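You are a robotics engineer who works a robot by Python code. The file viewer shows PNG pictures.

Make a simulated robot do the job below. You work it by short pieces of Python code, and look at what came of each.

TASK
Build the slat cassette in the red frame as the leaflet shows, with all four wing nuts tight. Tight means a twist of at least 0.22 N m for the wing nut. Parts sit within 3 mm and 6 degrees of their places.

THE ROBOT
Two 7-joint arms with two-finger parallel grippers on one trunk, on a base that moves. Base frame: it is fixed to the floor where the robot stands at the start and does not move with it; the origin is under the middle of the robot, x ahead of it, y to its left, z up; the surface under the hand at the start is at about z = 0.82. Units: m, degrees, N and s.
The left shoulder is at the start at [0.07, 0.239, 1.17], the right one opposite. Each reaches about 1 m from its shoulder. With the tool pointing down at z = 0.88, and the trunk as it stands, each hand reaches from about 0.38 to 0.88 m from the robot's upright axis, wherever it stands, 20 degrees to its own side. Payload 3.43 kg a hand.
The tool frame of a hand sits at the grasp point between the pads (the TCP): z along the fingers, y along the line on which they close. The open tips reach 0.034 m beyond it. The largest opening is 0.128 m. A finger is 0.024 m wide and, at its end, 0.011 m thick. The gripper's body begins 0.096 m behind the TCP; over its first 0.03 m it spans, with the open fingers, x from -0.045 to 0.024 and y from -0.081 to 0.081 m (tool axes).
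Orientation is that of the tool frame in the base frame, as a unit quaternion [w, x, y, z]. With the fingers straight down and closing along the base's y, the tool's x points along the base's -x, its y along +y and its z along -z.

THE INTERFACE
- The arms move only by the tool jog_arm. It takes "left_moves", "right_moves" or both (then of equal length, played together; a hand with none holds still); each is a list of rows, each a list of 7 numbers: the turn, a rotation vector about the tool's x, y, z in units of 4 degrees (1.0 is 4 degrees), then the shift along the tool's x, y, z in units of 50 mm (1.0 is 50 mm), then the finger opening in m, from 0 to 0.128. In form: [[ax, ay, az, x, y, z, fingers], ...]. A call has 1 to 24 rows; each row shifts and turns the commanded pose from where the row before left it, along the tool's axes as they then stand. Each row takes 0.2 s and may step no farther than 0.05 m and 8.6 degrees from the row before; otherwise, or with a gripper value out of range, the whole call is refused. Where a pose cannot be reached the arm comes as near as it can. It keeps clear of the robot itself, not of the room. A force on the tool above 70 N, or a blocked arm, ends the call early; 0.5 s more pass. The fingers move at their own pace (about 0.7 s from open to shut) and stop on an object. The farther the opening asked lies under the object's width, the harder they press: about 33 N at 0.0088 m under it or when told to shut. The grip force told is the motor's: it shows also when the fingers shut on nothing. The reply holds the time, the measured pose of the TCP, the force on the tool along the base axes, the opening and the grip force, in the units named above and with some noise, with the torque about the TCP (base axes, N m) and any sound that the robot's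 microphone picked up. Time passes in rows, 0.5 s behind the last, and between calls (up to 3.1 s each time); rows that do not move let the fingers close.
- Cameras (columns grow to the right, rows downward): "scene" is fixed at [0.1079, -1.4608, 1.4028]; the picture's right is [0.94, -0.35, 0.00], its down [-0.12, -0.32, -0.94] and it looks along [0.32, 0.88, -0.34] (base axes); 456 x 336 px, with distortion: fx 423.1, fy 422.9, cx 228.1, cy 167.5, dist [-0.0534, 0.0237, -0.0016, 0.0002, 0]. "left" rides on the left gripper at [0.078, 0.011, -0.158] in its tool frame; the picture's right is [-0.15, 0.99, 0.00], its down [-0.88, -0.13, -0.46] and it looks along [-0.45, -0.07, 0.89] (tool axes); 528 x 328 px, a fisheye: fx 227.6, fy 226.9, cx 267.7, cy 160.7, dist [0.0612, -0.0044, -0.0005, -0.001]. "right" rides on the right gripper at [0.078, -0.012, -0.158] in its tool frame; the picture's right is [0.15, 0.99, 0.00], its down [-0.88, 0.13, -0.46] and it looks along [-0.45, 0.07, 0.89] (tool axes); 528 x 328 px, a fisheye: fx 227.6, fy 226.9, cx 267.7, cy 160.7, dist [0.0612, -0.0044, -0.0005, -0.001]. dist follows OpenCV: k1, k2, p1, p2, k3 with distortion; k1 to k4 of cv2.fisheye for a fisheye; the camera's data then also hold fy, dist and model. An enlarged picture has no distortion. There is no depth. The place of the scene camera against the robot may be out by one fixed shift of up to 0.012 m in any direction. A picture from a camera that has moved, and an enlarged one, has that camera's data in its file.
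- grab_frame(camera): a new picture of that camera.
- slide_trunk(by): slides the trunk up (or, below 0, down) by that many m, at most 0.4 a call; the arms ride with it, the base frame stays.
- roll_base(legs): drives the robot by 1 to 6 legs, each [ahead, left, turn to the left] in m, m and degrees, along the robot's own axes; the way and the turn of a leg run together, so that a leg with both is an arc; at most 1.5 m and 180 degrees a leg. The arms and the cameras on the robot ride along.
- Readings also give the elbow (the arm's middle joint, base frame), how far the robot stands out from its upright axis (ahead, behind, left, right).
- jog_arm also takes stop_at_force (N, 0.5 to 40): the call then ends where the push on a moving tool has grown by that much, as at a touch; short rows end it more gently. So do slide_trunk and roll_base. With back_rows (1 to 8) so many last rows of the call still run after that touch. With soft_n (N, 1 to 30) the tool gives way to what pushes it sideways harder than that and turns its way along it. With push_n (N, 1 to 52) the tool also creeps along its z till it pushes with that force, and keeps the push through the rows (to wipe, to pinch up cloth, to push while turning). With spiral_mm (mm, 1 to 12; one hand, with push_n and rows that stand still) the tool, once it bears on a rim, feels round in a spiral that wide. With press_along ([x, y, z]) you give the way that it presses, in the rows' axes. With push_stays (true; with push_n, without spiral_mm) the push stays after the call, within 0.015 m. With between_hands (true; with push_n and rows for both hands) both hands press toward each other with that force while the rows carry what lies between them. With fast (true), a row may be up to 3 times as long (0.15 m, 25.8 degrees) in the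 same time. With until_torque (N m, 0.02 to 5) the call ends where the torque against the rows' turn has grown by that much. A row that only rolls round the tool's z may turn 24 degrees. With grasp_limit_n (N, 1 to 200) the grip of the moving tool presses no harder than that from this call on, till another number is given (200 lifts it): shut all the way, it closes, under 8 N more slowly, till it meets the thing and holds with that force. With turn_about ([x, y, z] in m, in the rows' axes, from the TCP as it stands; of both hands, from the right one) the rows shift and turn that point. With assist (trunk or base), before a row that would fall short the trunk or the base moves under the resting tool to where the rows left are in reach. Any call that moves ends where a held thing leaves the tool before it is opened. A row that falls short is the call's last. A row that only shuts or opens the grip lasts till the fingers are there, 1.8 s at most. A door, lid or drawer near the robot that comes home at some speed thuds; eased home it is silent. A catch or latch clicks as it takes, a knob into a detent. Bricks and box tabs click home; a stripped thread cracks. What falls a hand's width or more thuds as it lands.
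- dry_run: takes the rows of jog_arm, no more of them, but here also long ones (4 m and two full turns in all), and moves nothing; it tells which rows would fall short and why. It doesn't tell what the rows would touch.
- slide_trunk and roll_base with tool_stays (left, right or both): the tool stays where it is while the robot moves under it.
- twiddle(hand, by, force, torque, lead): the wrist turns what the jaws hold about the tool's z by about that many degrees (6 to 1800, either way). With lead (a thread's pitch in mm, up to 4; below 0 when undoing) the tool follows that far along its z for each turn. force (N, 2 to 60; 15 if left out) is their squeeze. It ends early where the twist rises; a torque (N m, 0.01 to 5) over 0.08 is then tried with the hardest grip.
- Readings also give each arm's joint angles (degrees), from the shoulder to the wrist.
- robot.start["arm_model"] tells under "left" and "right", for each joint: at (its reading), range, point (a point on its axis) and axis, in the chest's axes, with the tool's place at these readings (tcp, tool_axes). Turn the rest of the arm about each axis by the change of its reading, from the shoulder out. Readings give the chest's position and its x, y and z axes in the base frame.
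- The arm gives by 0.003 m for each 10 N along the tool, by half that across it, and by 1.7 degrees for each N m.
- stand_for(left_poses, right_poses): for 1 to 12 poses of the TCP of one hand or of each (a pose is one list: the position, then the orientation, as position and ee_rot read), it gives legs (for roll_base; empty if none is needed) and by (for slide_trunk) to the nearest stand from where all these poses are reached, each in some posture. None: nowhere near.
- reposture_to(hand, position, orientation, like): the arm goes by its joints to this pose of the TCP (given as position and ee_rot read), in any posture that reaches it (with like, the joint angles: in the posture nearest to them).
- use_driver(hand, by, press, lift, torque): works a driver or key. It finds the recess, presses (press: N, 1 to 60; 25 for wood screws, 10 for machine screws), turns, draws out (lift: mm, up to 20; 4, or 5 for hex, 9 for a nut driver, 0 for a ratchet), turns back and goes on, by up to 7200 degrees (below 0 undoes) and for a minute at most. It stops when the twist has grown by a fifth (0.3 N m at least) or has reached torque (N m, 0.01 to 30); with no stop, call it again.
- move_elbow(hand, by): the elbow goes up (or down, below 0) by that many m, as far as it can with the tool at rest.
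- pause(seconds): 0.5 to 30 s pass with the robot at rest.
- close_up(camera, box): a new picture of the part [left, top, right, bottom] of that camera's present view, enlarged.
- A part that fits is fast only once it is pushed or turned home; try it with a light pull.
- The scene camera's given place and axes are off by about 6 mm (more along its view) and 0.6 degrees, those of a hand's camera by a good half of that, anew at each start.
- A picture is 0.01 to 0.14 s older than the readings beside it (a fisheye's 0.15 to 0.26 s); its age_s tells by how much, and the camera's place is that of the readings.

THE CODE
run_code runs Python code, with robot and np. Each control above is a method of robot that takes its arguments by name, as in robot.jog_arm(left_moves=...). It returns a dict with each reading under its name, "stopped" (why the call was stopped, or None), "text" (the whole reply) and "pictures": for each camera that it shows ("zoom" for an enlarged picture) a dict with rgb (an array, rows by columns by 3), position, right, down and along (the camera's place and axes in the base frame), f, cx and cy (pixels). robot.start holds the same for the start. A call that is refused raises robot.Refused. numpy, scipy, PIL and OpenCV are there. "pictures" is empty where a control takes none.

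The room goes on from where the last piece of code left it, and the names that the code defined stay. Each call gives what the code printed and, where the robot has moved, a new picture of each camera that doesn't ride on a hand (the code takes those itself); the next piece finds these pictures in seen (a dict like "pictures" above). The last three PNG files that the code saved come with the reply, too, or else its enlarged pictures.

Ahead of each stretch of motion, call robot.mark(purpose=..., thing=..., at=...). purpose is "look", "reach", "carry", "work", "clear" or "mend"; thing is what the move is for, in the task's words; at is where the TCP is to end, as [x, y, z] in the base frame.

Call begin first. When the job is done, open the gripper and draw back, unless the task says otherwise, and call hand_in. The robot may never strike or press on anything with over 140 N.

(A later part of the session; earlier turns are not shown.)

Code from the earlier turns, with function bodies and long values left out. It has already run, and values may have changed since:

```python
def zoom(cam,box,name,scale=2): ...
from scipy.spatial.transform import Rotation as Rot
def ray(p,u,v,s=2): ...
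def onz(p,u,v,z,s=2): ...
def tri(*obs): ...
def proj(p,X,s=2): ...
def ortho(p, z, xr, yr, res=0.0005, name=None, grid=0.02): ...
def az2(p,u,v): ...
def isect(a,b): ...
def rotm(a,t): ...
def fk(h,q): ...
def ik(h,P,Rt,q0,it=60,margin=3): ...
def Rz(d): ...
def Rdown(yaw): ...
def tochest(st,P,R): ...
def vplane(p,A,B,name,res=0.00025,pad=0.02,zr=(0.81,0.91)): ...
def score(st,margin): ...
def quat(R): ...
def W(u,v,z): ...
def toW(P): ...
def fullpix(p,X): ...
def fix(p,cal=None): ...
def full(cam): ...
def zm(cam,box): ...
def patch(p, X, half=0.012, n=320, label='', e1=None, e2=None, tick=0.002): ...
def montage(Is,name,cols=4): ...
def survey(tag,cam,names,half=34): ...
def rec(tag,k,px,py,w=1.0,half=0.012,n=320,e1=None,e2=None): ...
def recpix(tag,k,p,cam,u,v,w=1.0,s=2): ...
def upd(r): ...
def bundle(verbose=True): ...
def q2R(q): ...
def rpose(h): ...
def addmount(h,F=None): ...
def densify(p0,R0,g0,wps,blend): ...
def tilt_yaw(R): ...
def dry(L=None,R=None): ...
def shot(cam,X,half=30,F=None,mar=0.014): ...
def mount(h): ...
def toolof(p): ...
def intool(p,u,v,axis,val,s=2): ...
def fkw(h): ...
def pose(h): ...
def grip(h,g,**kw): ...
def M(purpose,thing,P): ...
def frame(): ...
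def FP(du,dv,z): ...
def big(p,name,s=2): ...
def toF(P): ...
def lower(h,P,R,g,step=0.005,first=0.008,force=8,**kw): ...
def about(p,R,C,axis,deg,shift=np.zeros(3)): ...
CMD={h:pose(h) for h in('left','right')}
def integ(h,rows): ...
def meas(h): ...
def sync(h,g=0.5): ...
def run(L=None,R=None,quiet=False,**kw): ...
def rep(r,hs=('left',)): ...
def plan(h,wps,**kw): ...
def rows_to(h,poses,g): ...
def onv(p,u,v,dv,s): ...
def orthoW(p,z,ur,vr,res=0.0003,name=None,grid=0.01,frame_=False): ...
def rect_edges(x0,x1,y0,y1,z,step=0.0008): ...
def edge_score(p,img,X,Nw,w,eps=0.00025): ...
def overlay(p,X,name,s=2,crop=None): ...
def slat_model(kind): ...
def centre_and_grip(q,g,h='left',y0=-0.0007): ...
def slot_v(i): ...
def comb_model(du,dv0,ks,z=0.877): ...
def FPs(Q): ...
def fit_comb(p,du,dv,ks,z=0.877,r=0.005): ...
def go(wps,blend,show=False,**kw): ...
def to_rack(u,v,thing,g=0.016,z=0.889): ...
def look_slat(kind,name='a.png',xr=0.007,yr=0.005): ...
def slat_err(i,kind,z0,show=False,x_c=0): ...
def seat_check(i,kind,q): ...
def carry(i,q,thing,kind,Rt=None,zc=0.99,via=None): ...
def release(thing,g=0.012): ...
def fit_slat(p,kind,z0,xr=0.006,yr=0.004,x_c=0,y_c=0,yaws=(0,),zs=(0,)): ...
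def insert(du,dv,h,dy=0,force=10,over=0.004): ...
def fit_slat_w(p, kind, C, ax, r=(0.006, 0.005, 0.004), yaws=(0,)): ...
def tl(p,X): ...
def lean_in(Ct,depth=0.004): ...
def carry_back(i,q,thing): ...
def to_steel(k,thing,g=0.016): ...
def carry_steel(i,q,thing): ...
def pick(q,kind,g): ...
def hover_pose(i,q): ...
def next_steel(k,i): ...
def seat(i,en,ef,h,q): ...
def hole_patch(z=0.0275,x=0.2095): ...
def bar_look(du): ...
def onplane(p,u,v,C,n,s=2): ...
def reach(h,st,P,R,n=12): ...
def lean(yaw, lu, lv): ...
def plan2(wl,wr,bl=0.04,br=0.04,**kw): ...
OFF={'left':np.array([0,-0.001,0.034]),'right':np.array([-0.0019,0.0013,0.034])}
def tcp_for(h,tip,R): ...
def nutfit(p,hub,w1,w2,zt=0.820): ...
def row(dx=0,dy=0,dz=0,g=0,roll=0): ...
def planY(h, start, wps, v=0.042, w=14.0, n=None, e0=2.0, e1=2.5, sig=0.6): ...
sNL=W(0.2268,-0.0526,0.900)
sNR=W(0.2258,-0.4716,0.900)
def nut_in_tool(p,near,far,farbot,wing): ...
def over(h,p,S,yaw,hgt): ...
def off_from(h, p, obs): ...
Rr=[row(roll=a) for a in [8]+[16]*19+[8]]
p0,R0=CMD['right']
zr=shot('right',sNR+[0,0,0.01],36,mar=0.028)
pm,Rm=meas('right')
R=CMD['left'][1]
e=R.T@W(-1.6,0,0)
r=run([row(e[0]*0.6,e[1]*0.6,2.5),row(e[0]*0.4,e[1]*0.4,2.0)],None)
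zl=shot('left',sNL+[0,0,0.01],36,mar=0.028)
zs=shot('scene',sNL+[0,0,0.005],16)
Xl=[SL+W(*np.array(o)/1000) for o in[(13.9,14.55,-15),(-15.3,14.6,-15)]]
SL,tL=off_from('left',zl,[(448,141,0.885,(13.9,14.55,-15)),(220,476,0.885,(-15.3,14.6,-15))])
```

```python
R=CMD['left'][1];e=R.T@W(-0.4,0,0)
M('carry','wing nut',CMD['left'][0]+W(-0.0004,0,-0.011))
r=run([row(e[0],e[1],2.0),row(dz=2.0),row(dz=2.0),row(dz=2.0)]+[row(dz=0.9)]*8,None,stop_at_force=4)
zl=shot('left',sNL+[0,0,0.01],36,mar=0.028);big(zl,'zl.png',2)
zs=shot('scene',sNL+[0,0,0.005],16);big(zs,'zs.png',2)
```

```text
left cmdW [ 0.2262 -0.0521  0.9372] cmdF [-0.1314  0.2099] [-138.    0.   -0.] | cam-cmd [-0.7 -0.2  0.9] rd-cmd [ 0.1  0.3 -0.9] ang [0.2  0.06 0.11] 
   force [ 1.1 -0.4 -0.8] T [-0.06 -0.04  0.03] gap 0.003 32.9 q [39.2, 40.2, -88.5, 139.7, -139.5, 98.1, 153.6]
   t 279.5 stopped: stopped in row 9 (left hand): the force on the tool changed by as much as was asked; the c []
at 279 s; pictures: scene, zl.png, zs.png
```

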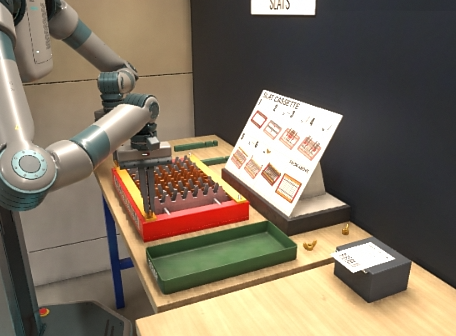

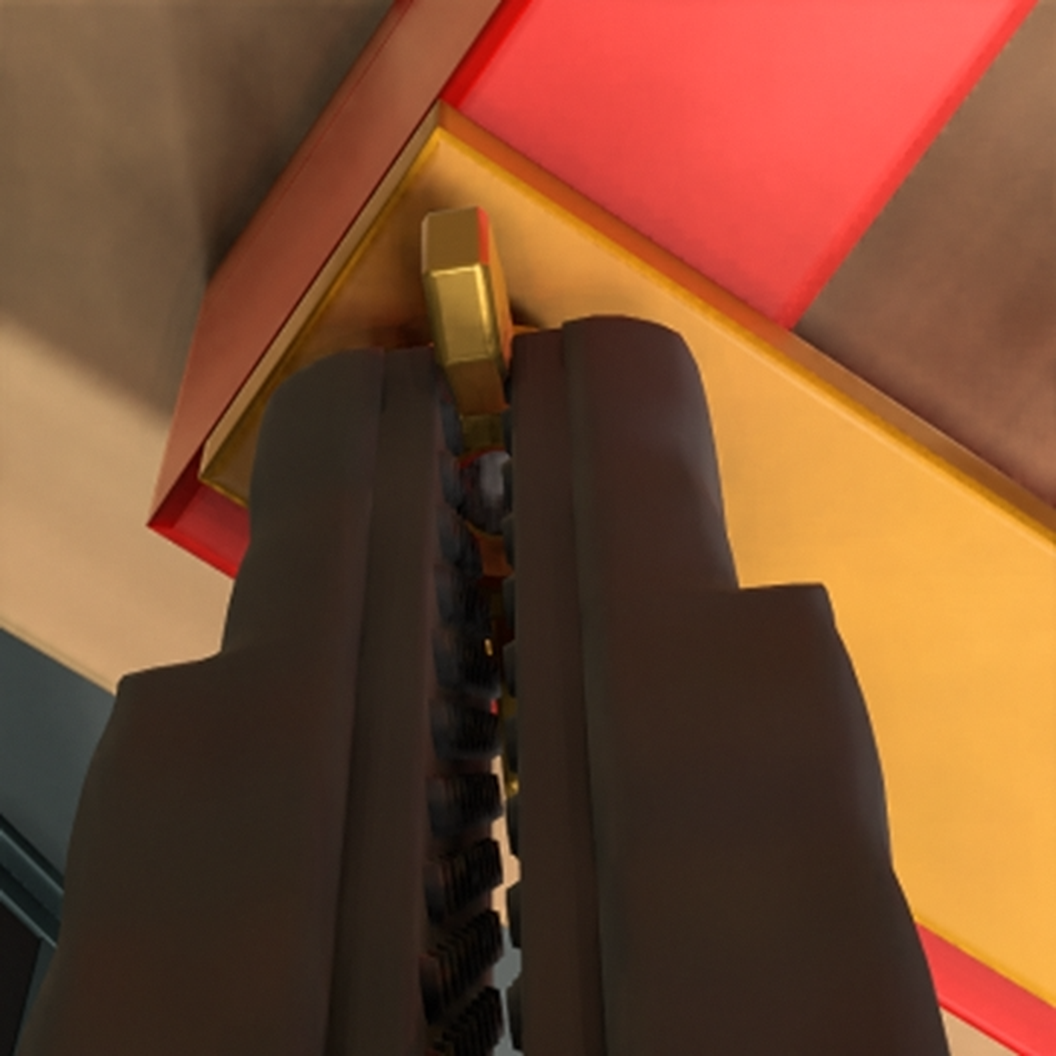

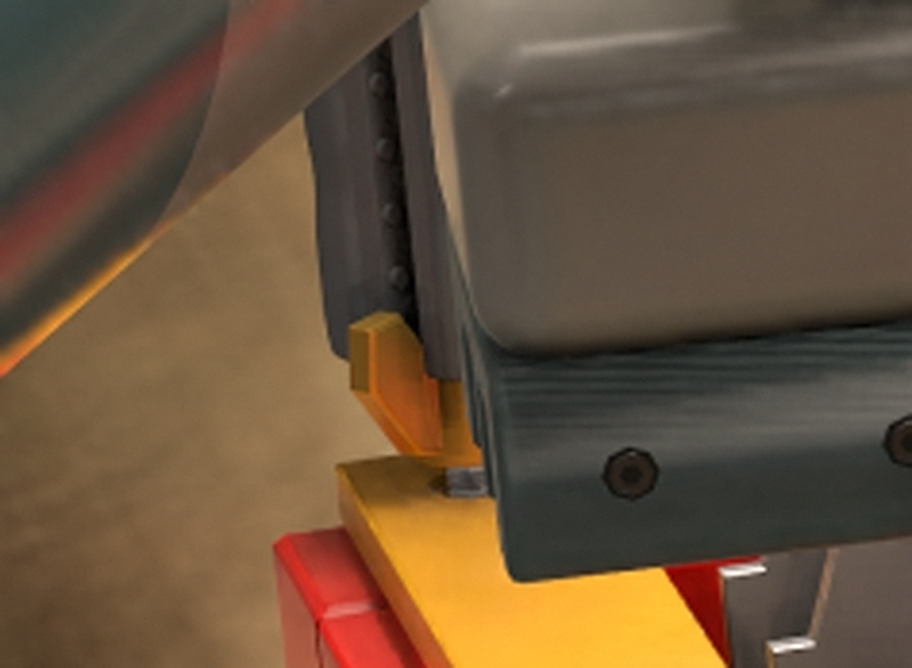

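```python
Lr=[row(roll=a) for a in [9]+[18]*14+[9]]
print(dry(Lr)['text'])
M('work','wing nut',CMD['left'][0]-[0,0,0.001])
p0,R0=CMD['left']
r=upd(robot.jog_arm(left_moves=Lr,push_n=4,until_torque=0.15))
pm,Rm=meas('left');CMD['left']=(np.r_[p0[:2],pm[2]-0.0005],R0@Rot.from_rotvec([0,0,np.radians(270)]).as_matrix())
rep(r,('left','right'));print(r['left_elbow'])
zl=shot('left',sNL+[0,0,0.01],36,mar=0.028);big(zl,'zl.png',2)
zs=shot('scene',sNL+[0,0,0.005],16);big(zs,'zs.png',2)
```

```text
16 rows; every row is in reach
every row is in reach
left cmdW [ 0.2262 -0.0521  0.9359] cmdF [-0.1314  0.2099] [-48.   0.  -0.] | cam-cmd [-0.8  1.3  0.2] rd-cmd [-0.9  1.2  0.8] ang [-0.04 -0.06  0.13] 
   force [0.6 0.2 1.4] T [ 0.02 -0.02  0.06] gap 0.003 32.8 q [86.1, 16.6, -147.8, 139.7, -143.3, 60.0, -71.3]
right cmdW [ 0.2231 -0.4748  0.9349] cmdF [-0.1334 -0.2127] [84.  0.  0.] | cam-cmd [ 2.5  1.9 -0. ] rd-cmd [2.1 2.2 1.1] ang [-0.37  0.15 -0.01] 
   force [ 1.3  0.9 -1.2] T [-0.05 -0.05  0.02] gap 0.0029 32.8 q [17.2, 42.6, -42.4, 126.9, -136.1, 104.2, 136.0]
   t 283.6 stopped:  []
[0.4635, 0.1111, 1.3674]
at 284 s; pictures: scene, zl.png, zs.png
```

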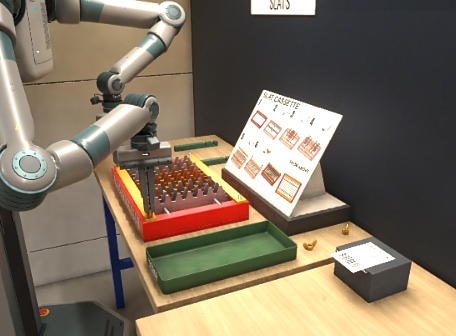

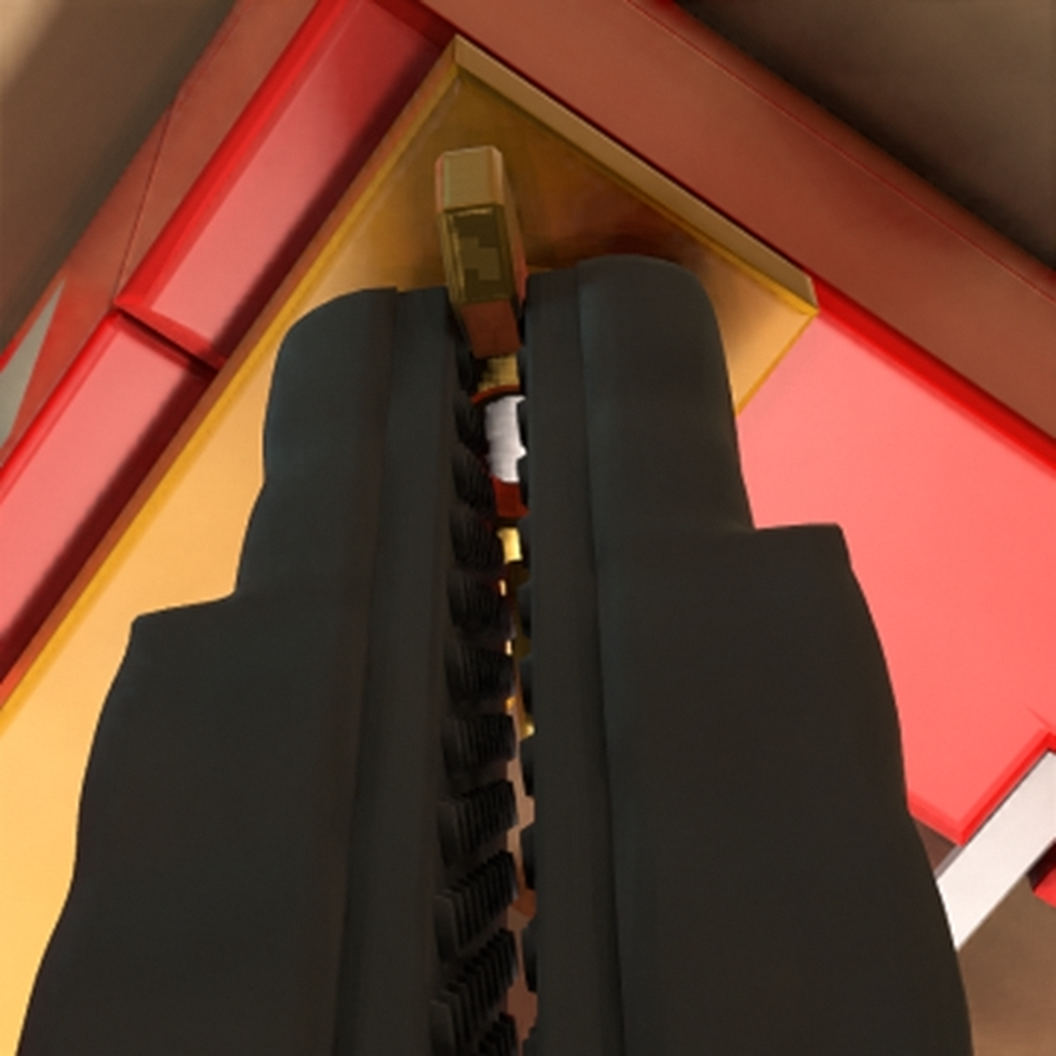

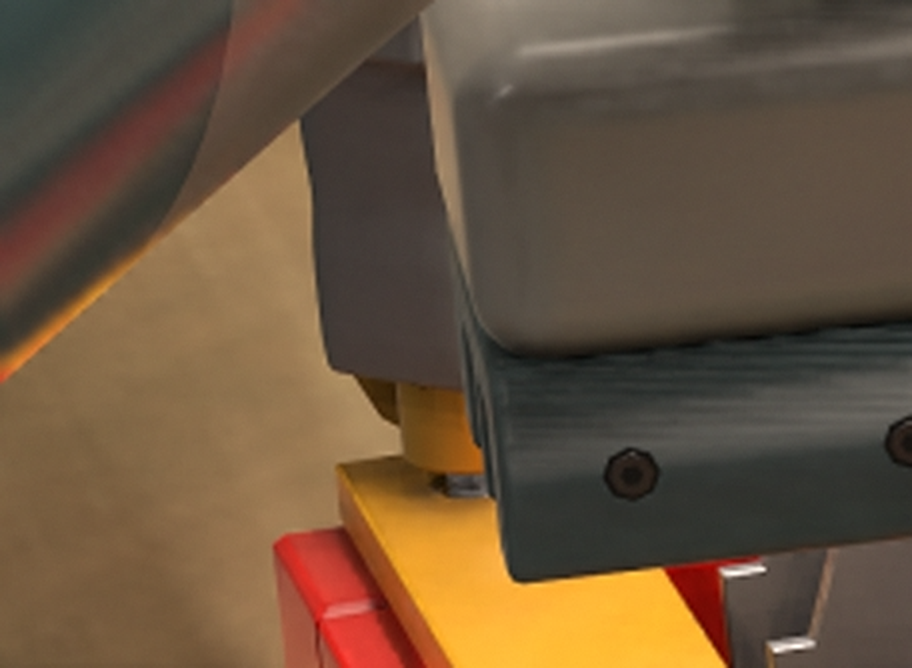

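```python
GO=0.050
def back_rows(dz=0,deg=180,g=GO):
    prof=np.array([0.6,1,1,1,1,1,1,1,0.7]);prof=prof/prof.sum()
    return [row(g=g)]+[row(dz=dz*a,g=g,roll=-deg*a) for a in prof]
Lr=back_rows(12);Rr=back_rows(11.5)
d=dry(Lr,Rr)
if 'every row' in d['text']:
    M('work','wing nuts',CMD['left'][0]-[0,0,0.012])
    r=run(Lr,Rr,fast=True);print(r['left_elbow'],r['right_elbow'])
    zl=shot('left',sNL+[0,0,0.0],40,mar=0.035);big(zl,'zl.png',2)
    zr=shot('right',sNR+[0,0,0.0],40,mar=0.035);big(zr,'zr.png',2)
    zs=shot('scene',sNR+[0,0,0.005],20);big(zs,'zs.png',2)
```

```text
10 rows; every row is in reach
left cmdW [ 0.2262 -0.0521  0.9239] cmdF [-0.1314  0.2099] [132.   0.  -0.] | cam-cmd [-0.3 -0.7 -0.1] rd-cmd [ 1.  -0.9 -1.3] ang [ 0.03 -0.15  0.22] 
   force [-0.2 -0.4  0. ] T [0.01 0.01 0.02] gap 0.0503 0.0 q [39.3, 40.3, -90.2, 137.8, -140.5, 95.8, 63.0]
right cmdW [ 0.2231 -0.4748  0.9234] cmdF [-0.1334 -0.2127] [-96.   0.   0.] | cam-cmd [2.  1.7 0.1] rd-cmd [1.8 1.4 1.6] ang [-0.42  0.22  0.03] 
   force [ 0.   0.1 -0.8] T [-0.   -0.02 -0.02] gap 0.0497 0.0 q [44.9, 52.9, -81.7, 125.5, -128.5, 82.6, -26.6]
   t 286.7 stopped:  []
[0.3067, 0.2954, 1.1505] [0.0695, -0.7297, 1.2245]
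at 287 s; pictures: scene, zl.png, zr.png, zs.png
```

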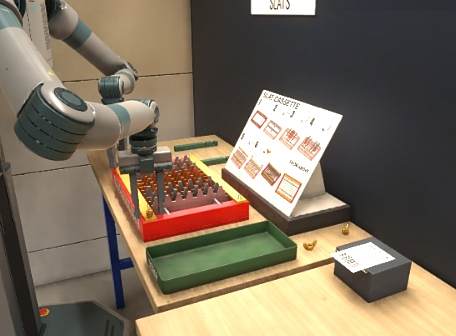

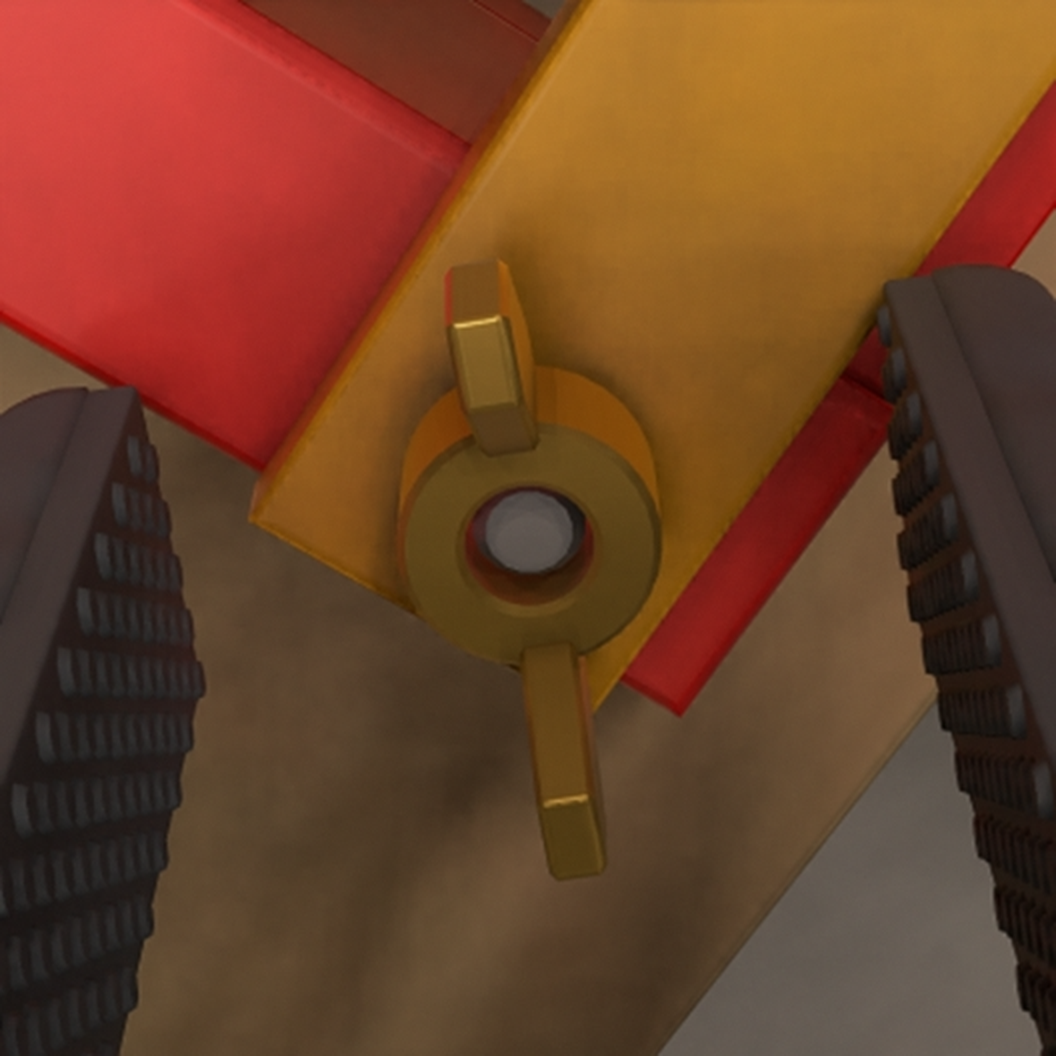

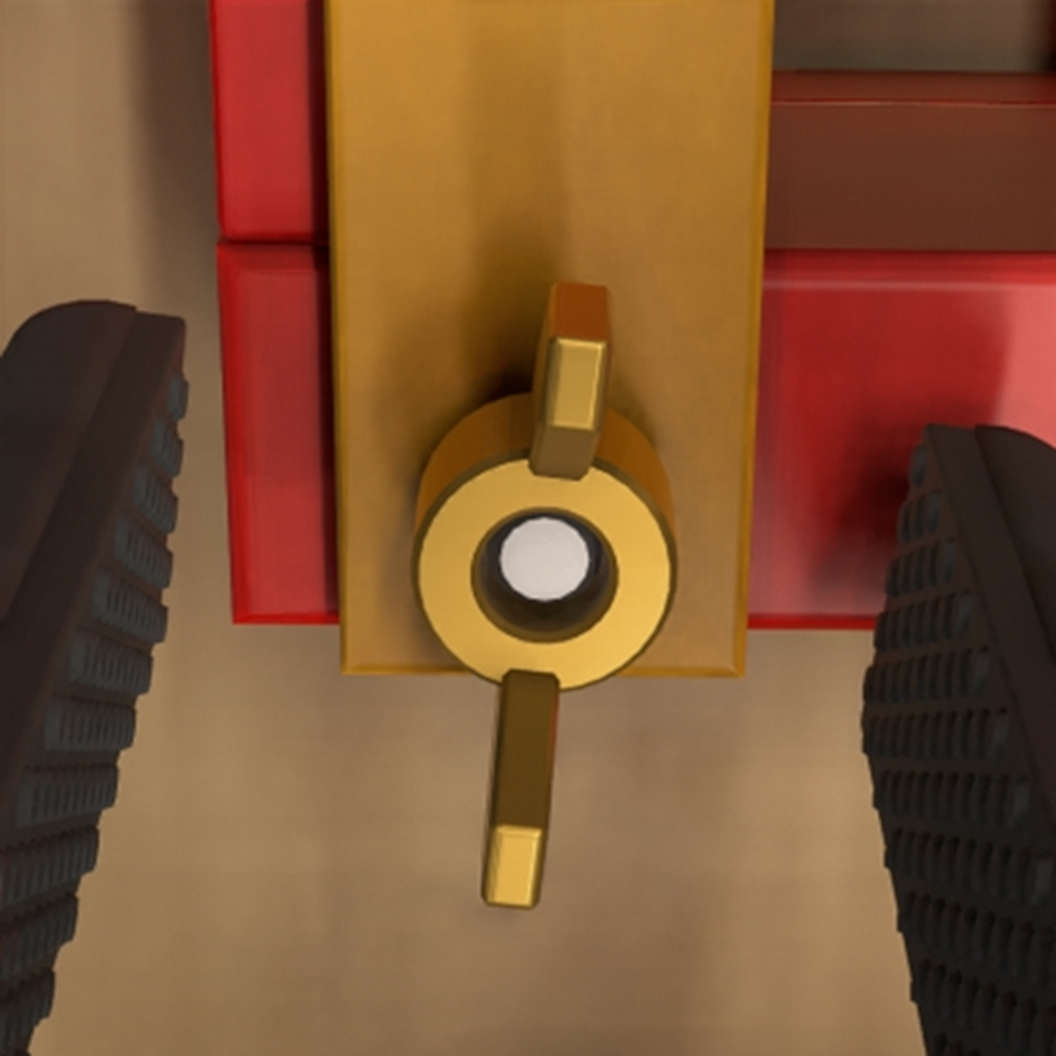

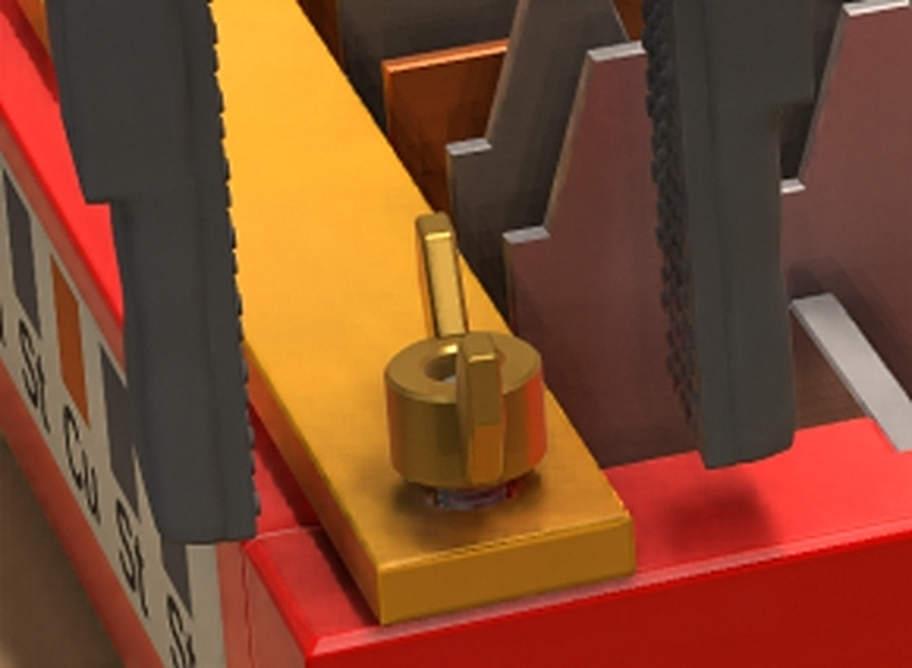

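```python
for h,p,uv,e in(('left',zl,(529,531),((398,545),(662,545))),('right',zr,(544,559),((412,572),(677,572)))):
    S=onz(p,*uv,0.900);print(h,((tl(p,S)-OFF[h])*1000).round(1),'hub dia',np.linalg.norm(onz(p,*e[0],0.9015)-onz(p,*e[1],0.9015)))
GC=0.0135
def fwd_rows(deg=180,g=GC):
    prof=np.array([0.6,1,1,1,1,1,1,1,0.7]);prof=prof/prof.sum()
    return [row(g=g)]+[row(g=g,roll=deg*a) for a in prof]
M('work','wing nuts',CMD['left'][0])
r=run(fwd_rows(),fwd_rows(),until_torque=0.12);print(r['left_elbow'],r['right_elbow'])
zl=shot('left',sNL+[0,0,0.0],40,mar=0.035);big(zl,'zl.png',2)
zr=shot('right',sNR+[0,0,0.0],40,mar=0.035);big(zr,'zr.png',2)
zs=shot('scene',sNR+[0,0,0.005],20);big(zs,'zs.png',2)
```

```text
left [  1.5   0.3 -10.2] hub dia 0.01774318982226103
right [  2.8   0.1 -10.4] hub dia 0.017753116982460827
left cmdW [ 0.2262 -0.0521  0.9239] cmdF [-0.1314  0.2099] [-48.   0.  -0.] | cam-cmd [-0.6 -0.8 -0.6] rd-cmd [-0.9 -0.6 -0.9] ang [ 0.01 -0.11  0.06] 
   force [-0.2  0.8 -2.5] T [-0.06 -0.01  0.06] gap 0.0169 11.8 q [72.8, 29.4, -131.4, 138.0, -139.5, 72.5, -89.2]
right cmdW [ 0.2231 -0.4748  0.9234] cmdF [-0.1334 -0.2127] [84.  0.  0.] | cam-cmd [ 2.6  3.  -1. ] rd-cmd [1.1 3.4 0.7] ang [-0.9   0.4   0.12] 
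   force [ 0.2  6.5 -0.2] T [ 0.18 -0.    0.02] gap 0.0168 12.3 q [16.6, 42.6, -43.2, 125.7, -137.0, 102.2, 136.1]
   t 290.0 stopped:  []
[0.4341, 0.2042, 1.2859] [-0.0032, -0.6685, 1.1094]
at 290 s; pictures: scene, zl.png, zr.png, zs.png
```

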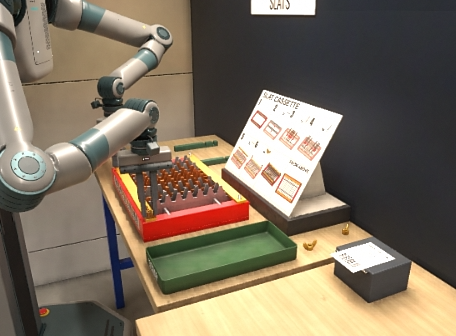

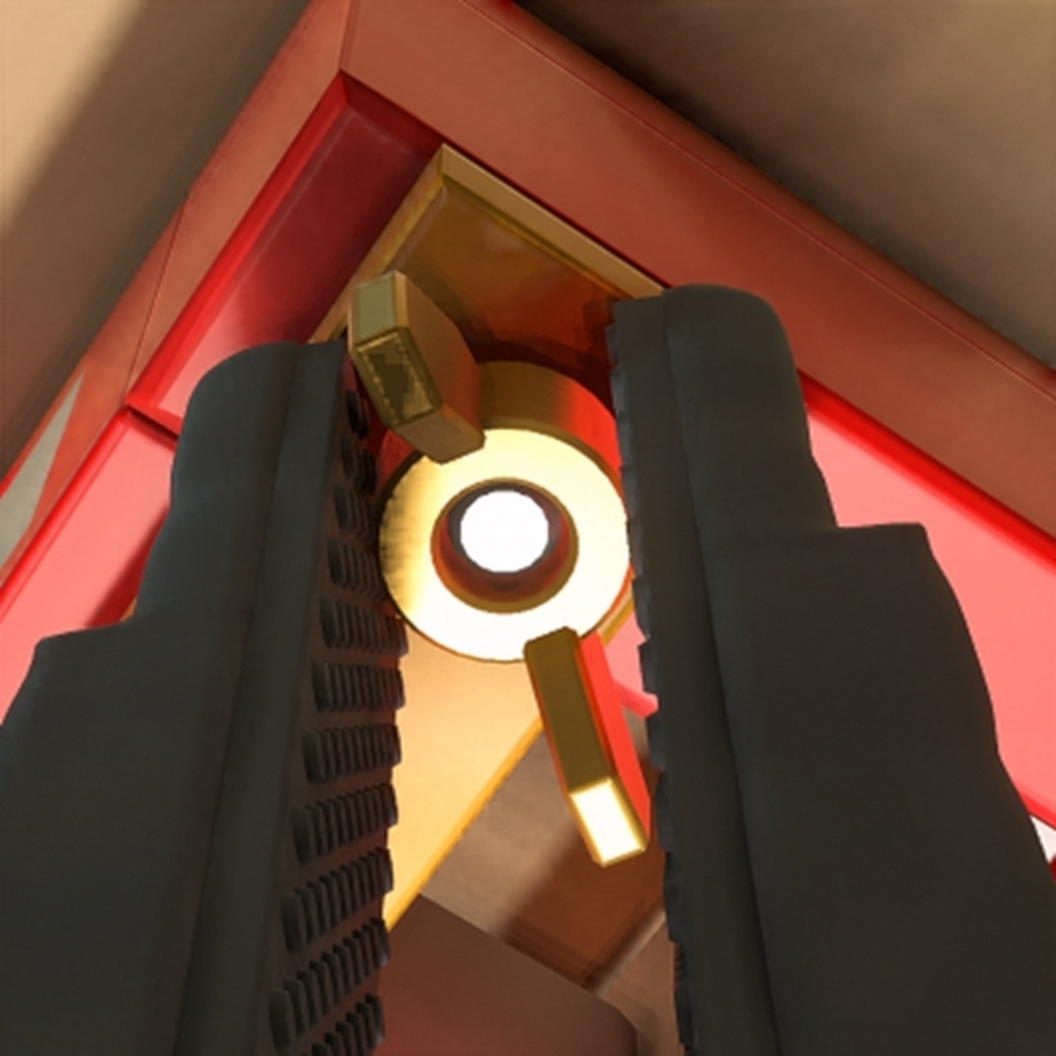

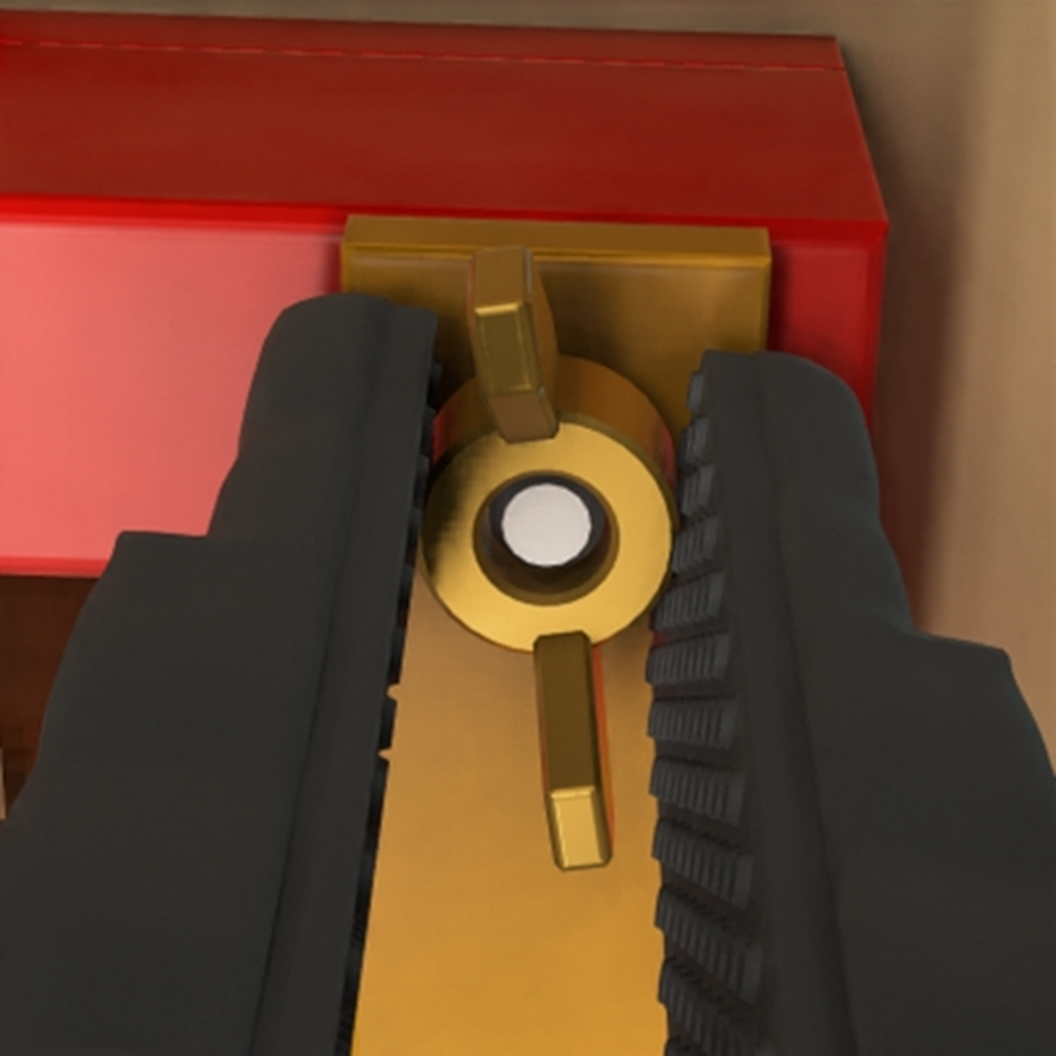

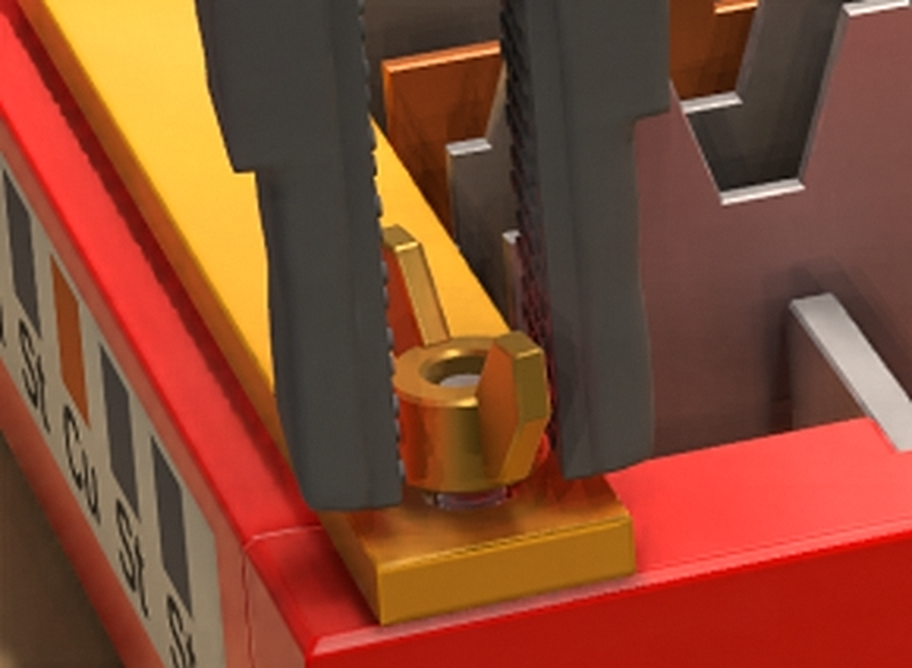

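```python
def back_shift(h,dW,deg,g=GO):
    prof=np.array([0.6,1,1,1,1,1,1,1,0.7]);prof=prof/prof.sum();c=np.cumsum(prof)
    p,R=CMD[h]
    return [row(g=g)]+rows_to(h,[(p+W(*np.array(dW)/1000)*a,R@Rot.from_rotvec([0,0,-np.radians(deg*a)]).as_matrix()) for a in c],g)
def brief(r,hs):
    print('t',r['time'],' | '.join('%s F%s Tz %.2f gap %.4f grip %.0f q7 %.0f'%(h,toW(r[h+'_force']).round(1),r[h+'_wrist_torque'][2],r[h+'_finger_gap'],r[h+'_grip_force'],r[h+'_joint angles'][6]) for h in hs),(r['stopped'] or '')[:200])
M('work','wing nuts',CMD['left'][0])
for i in range(4):
    dl,dr=((0.5,-0.5,0),(0,2.0,0)) if i==0 else ((0,0,-0.3),(0,0,-0.3))
    r=run(back_shift('left',dl,195),back_shift('right',dr,195),quiet=True,fast=True)
    if r['stopped']:print(r['text']);break
    r=run(fwd_rows(195),fwd_rows(195),quiet=True,until_torque=0.12);brief(r,('left','right'))
    if r['stopped'] or max(np.linalg.norm(r[h+'_force']) for h in('left','right'))>10:break
zl=shot('left',sNL+[0,0,0.0],40,mar=0.035);big(zl,'zl.png',2)
zr=shot('right',sNR+[0,0,0.0],40,mar=0.035);big(zr,'zr.png',2)
zs=shot('scene',sNR+[0,0,0.005],20);big(zs,'zs.png',2)
```

```text
t 296.8 left F[-2.3  3.  -0.7] Tz 0.02 gap 0.0170 grip 14 q7 -93 | right F[ 1.3 -2.2  1.4] Tz 0.05 gap 0.0169 grip 13 q7 136 
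t 302.7 left F[-2.6  0.9  0.4] Tz 0.03 gap 0.0165 grip 12 q7 -93 | right F[ 0.7  0.4 -0.7] Tz -0.02 gap 0.0170 grip 12 q7 136 
t 309.2 left F[-1.  -0.8 -1.3] Tz 0.00 gap 0.0170 grip 13 q7 -93 | right F[2.1 1.4 0.4] Tz -0.01 gap 0.0170 grip 13 q7 137 
t 315.7 left F[-4.3  0.8  0. ] Tz 0.04 gap 0.0171 grip 12 q7 -94 | right F[ 1.   1.2 -0.1] Tz 0.04 gap 0.0171 grip 12 q7 137
at 316 s; pictures: scene, zl.png, zr.png, zs.png
```

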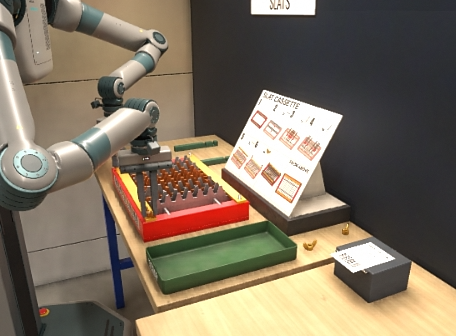

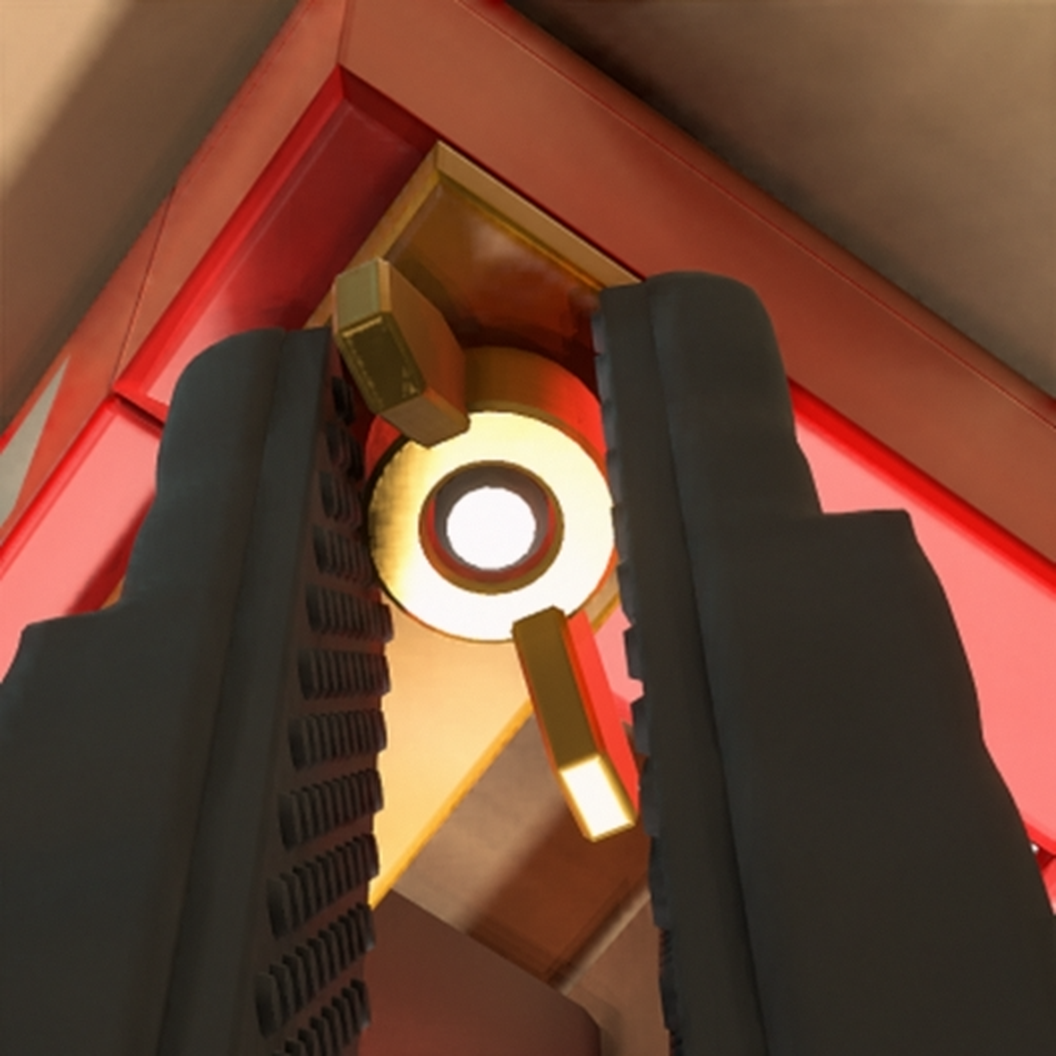

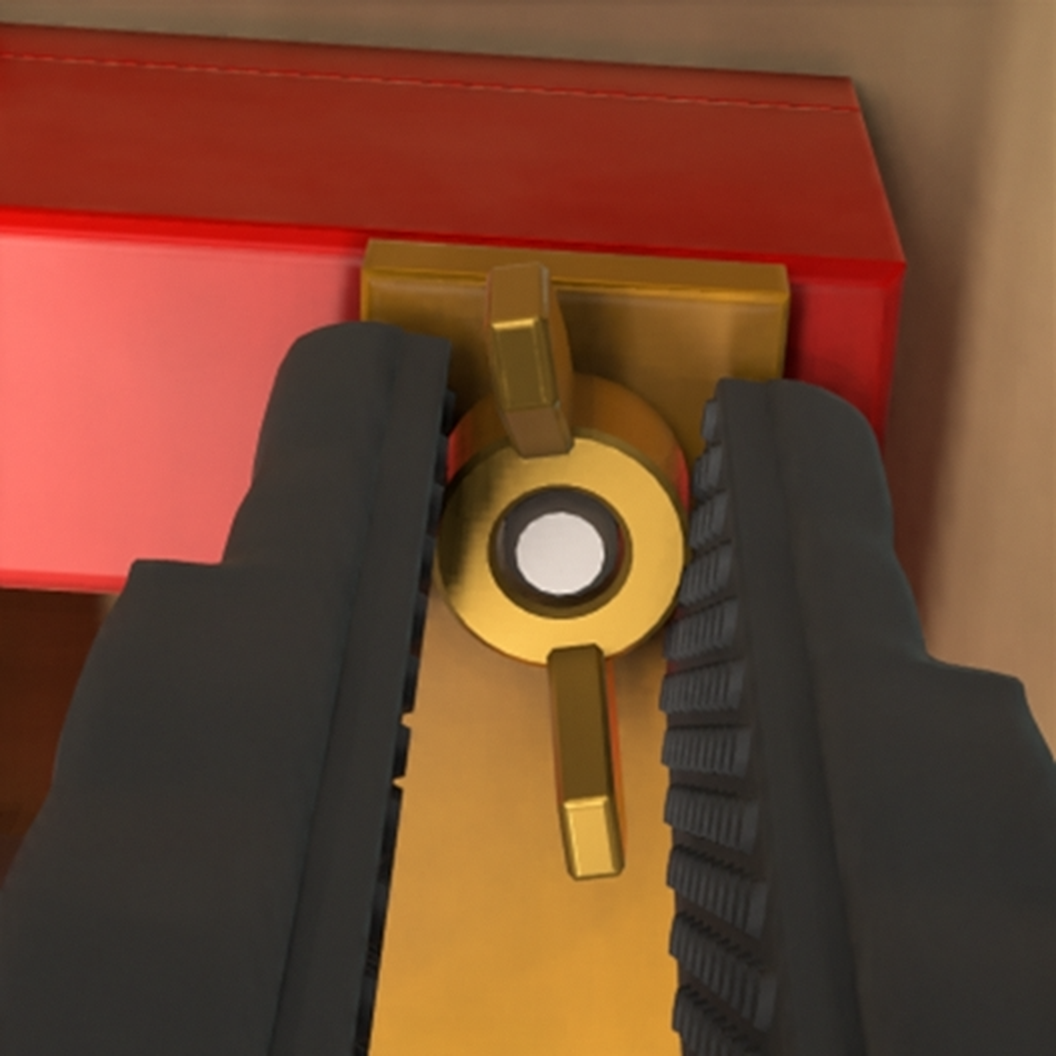

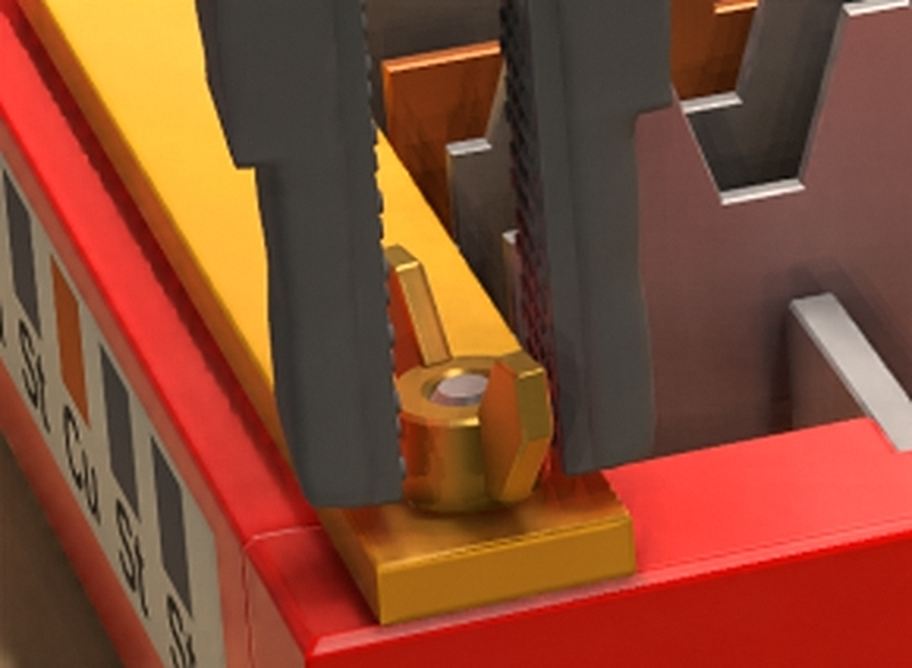

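```python
def fwd2(deg,step,g=GC,close=True):
    n=max(2,int(np.ceil(deg/step+0.7)));prof=np.r_[0.6,np.ones(n-2),0.7];prof/=prof.sum()
    return ([row(g=g)] if close else [])+[row(g=g,roll=deg*a) for a in prof]
def resync_yaw(h):
    p,R=CMD[h];pm,Rm=meas(h);a=Rot.from_matrix(R.T@Rm).as_rotvec()[2];CMD[h]=(p,R@Rot.from_rotvec([0,0,a]).as_matrix())
M('work','wing nuts',CMD['left'][0])
for i in range(2):
    dl=(-0.6,0.3,-0.2) if i==0 else (0,0,-0.2)
    r=run(back_shift('left',dl,210 if i==0 else 180),back_shift('right',(0.2,0,-0.2),210 if i==0 else 180),quiet=True,fast=True)
    if r['stopped']:print(r['text']);break
    r=run(fwd2(180,15),fwd2(180,15),quiet=True,until_torque=0.11);brief(r,('left','right'))
    if r['stopped']:
        resync_yaw('left');resync_yaw('right');print(r['text']);break
rep(r,('left','right'))
zl=shot('left',sNL+[0,0,0.0],40,mar=0.035);big(zl,'zl.png',2)
zr=shot('right',sNR+[0,0,0.0],40,mar=0.035);big(zr,'zr.png',2)
zs=shot('scene',sNR+[0,0,0.005],20);big(zs,'zs.png',2)
```

```text
t 322.5 left F[4.1 1.1 0.6] Tz 0.02 gap 0.0168 grip 13 q7 -66 | right F[ 2.  -2.9  0. ] Tz 0.03 gap 0.0171 grip 13 q7 111 
t 328.5 left F[ 0.7  0.5 -0.9] Tz -0.03 gap 0.0169 grip 13 q7 4 | right F[ 0.3 -0.4  0.2] Tz 0.01 gap 0.0168 grip 14 q7 35 stopped in row 9 (right hand): the torque grew by the amount asked; the commanded pose is now the measured one
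time: 328.5
left_position: [0.228, -0.0349, 0.9232]
left_ee_rot: [0.002, -0.576, 0.817, -0.001]
left_force: [0.7, 0.6, -0.9]
left_wrist_torque: [0.07, -0.01, -0.03]
left_finger_gap: 0.0169
left_grip_force: 13.3
left_joint angles: [47.7, 39.8, -100.4, 138.3, -139.8, 91.1, 3.7]
left_elbow: [0.3368, 0.2859, 1.1816]
right_position: [0.2583, -0.4546, 0.9248]
right_ee_rot: [0.001, 0.982, 0.189, 0.002]
right_force: [0.3, -0.4, 0.2]
right_wrist_torque: [-0.01, -0.03, 0.01]
right_finger_gap: 0.0168
right_grip_force: 13.6
right_joint angles: [35.4, 51.1, -69.1, 125.9, -130.4, 89.2, 34.9]
right_elbow: [0.0463, -0.7197, 1.1903]
left joints allow a turn about the tool's z of: [210.0, -200.0]
right joints allow a turn about the tool's z of: [160.0, -240.0]
trunk travel left (down, up): [-0.9, 0.04]
robot x, y, heading: [-0.0828, -0.1261, -12.1]
stands out: [0.479, 0.299, 0.563, 0.632]
chest position: [-0.0767, -0.1286, 1.4191]
chest axes: [[0.9782, -0.2078, -0.003], [0.2078, 0.9782, 0.0002], [0.0029, -0.0009, 1.0]]
stopped in row 9 (right hand): the torque grew by the amount asked; the commanded pose is now the measured one
left cmdW [ 0.2261 -0.0523  0.9226] cmdF [-0.1315  0.2097] [66.18  0.    0.  ] | cam-cmd [-0.2  0.   0.3] rd-cmd [-1.2  1.   0.6] ang [-0.02  0.15 -0.02] 
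   force [ 0.7  0.5 -0.9] T [ 0.07 -0.02 -0.03] gap 0.0169 13.3 q [47.7, 39.8, -100.4, 138.3, -139.8, 91.1, 3.7]
right cmdW [ 0.2235 -0.4728  0.9221] cmdF [-0.133  -0.2107] [-162.34    0.      0.  ] | cam-cmd [1.7 1.5 2.5] rd-cmd [1.2 0.7 2.7] ang [ 0.01  0.36 -0.07] 
   force [ 0.3 -0.4  0.2] T [-0.01 -0.03  0.01] gap 0.0168 13.6 q [35.4, 51.1, -69.1, 125.9, -130.4, 89.2, 34.9]
   t 328.5 stopped: stopped in row 9 (right hand): the torque grew by the amount asked; the commanded pose is  []
at 328 s; pictures: scene, zl.png, zr.png, zs.png
```

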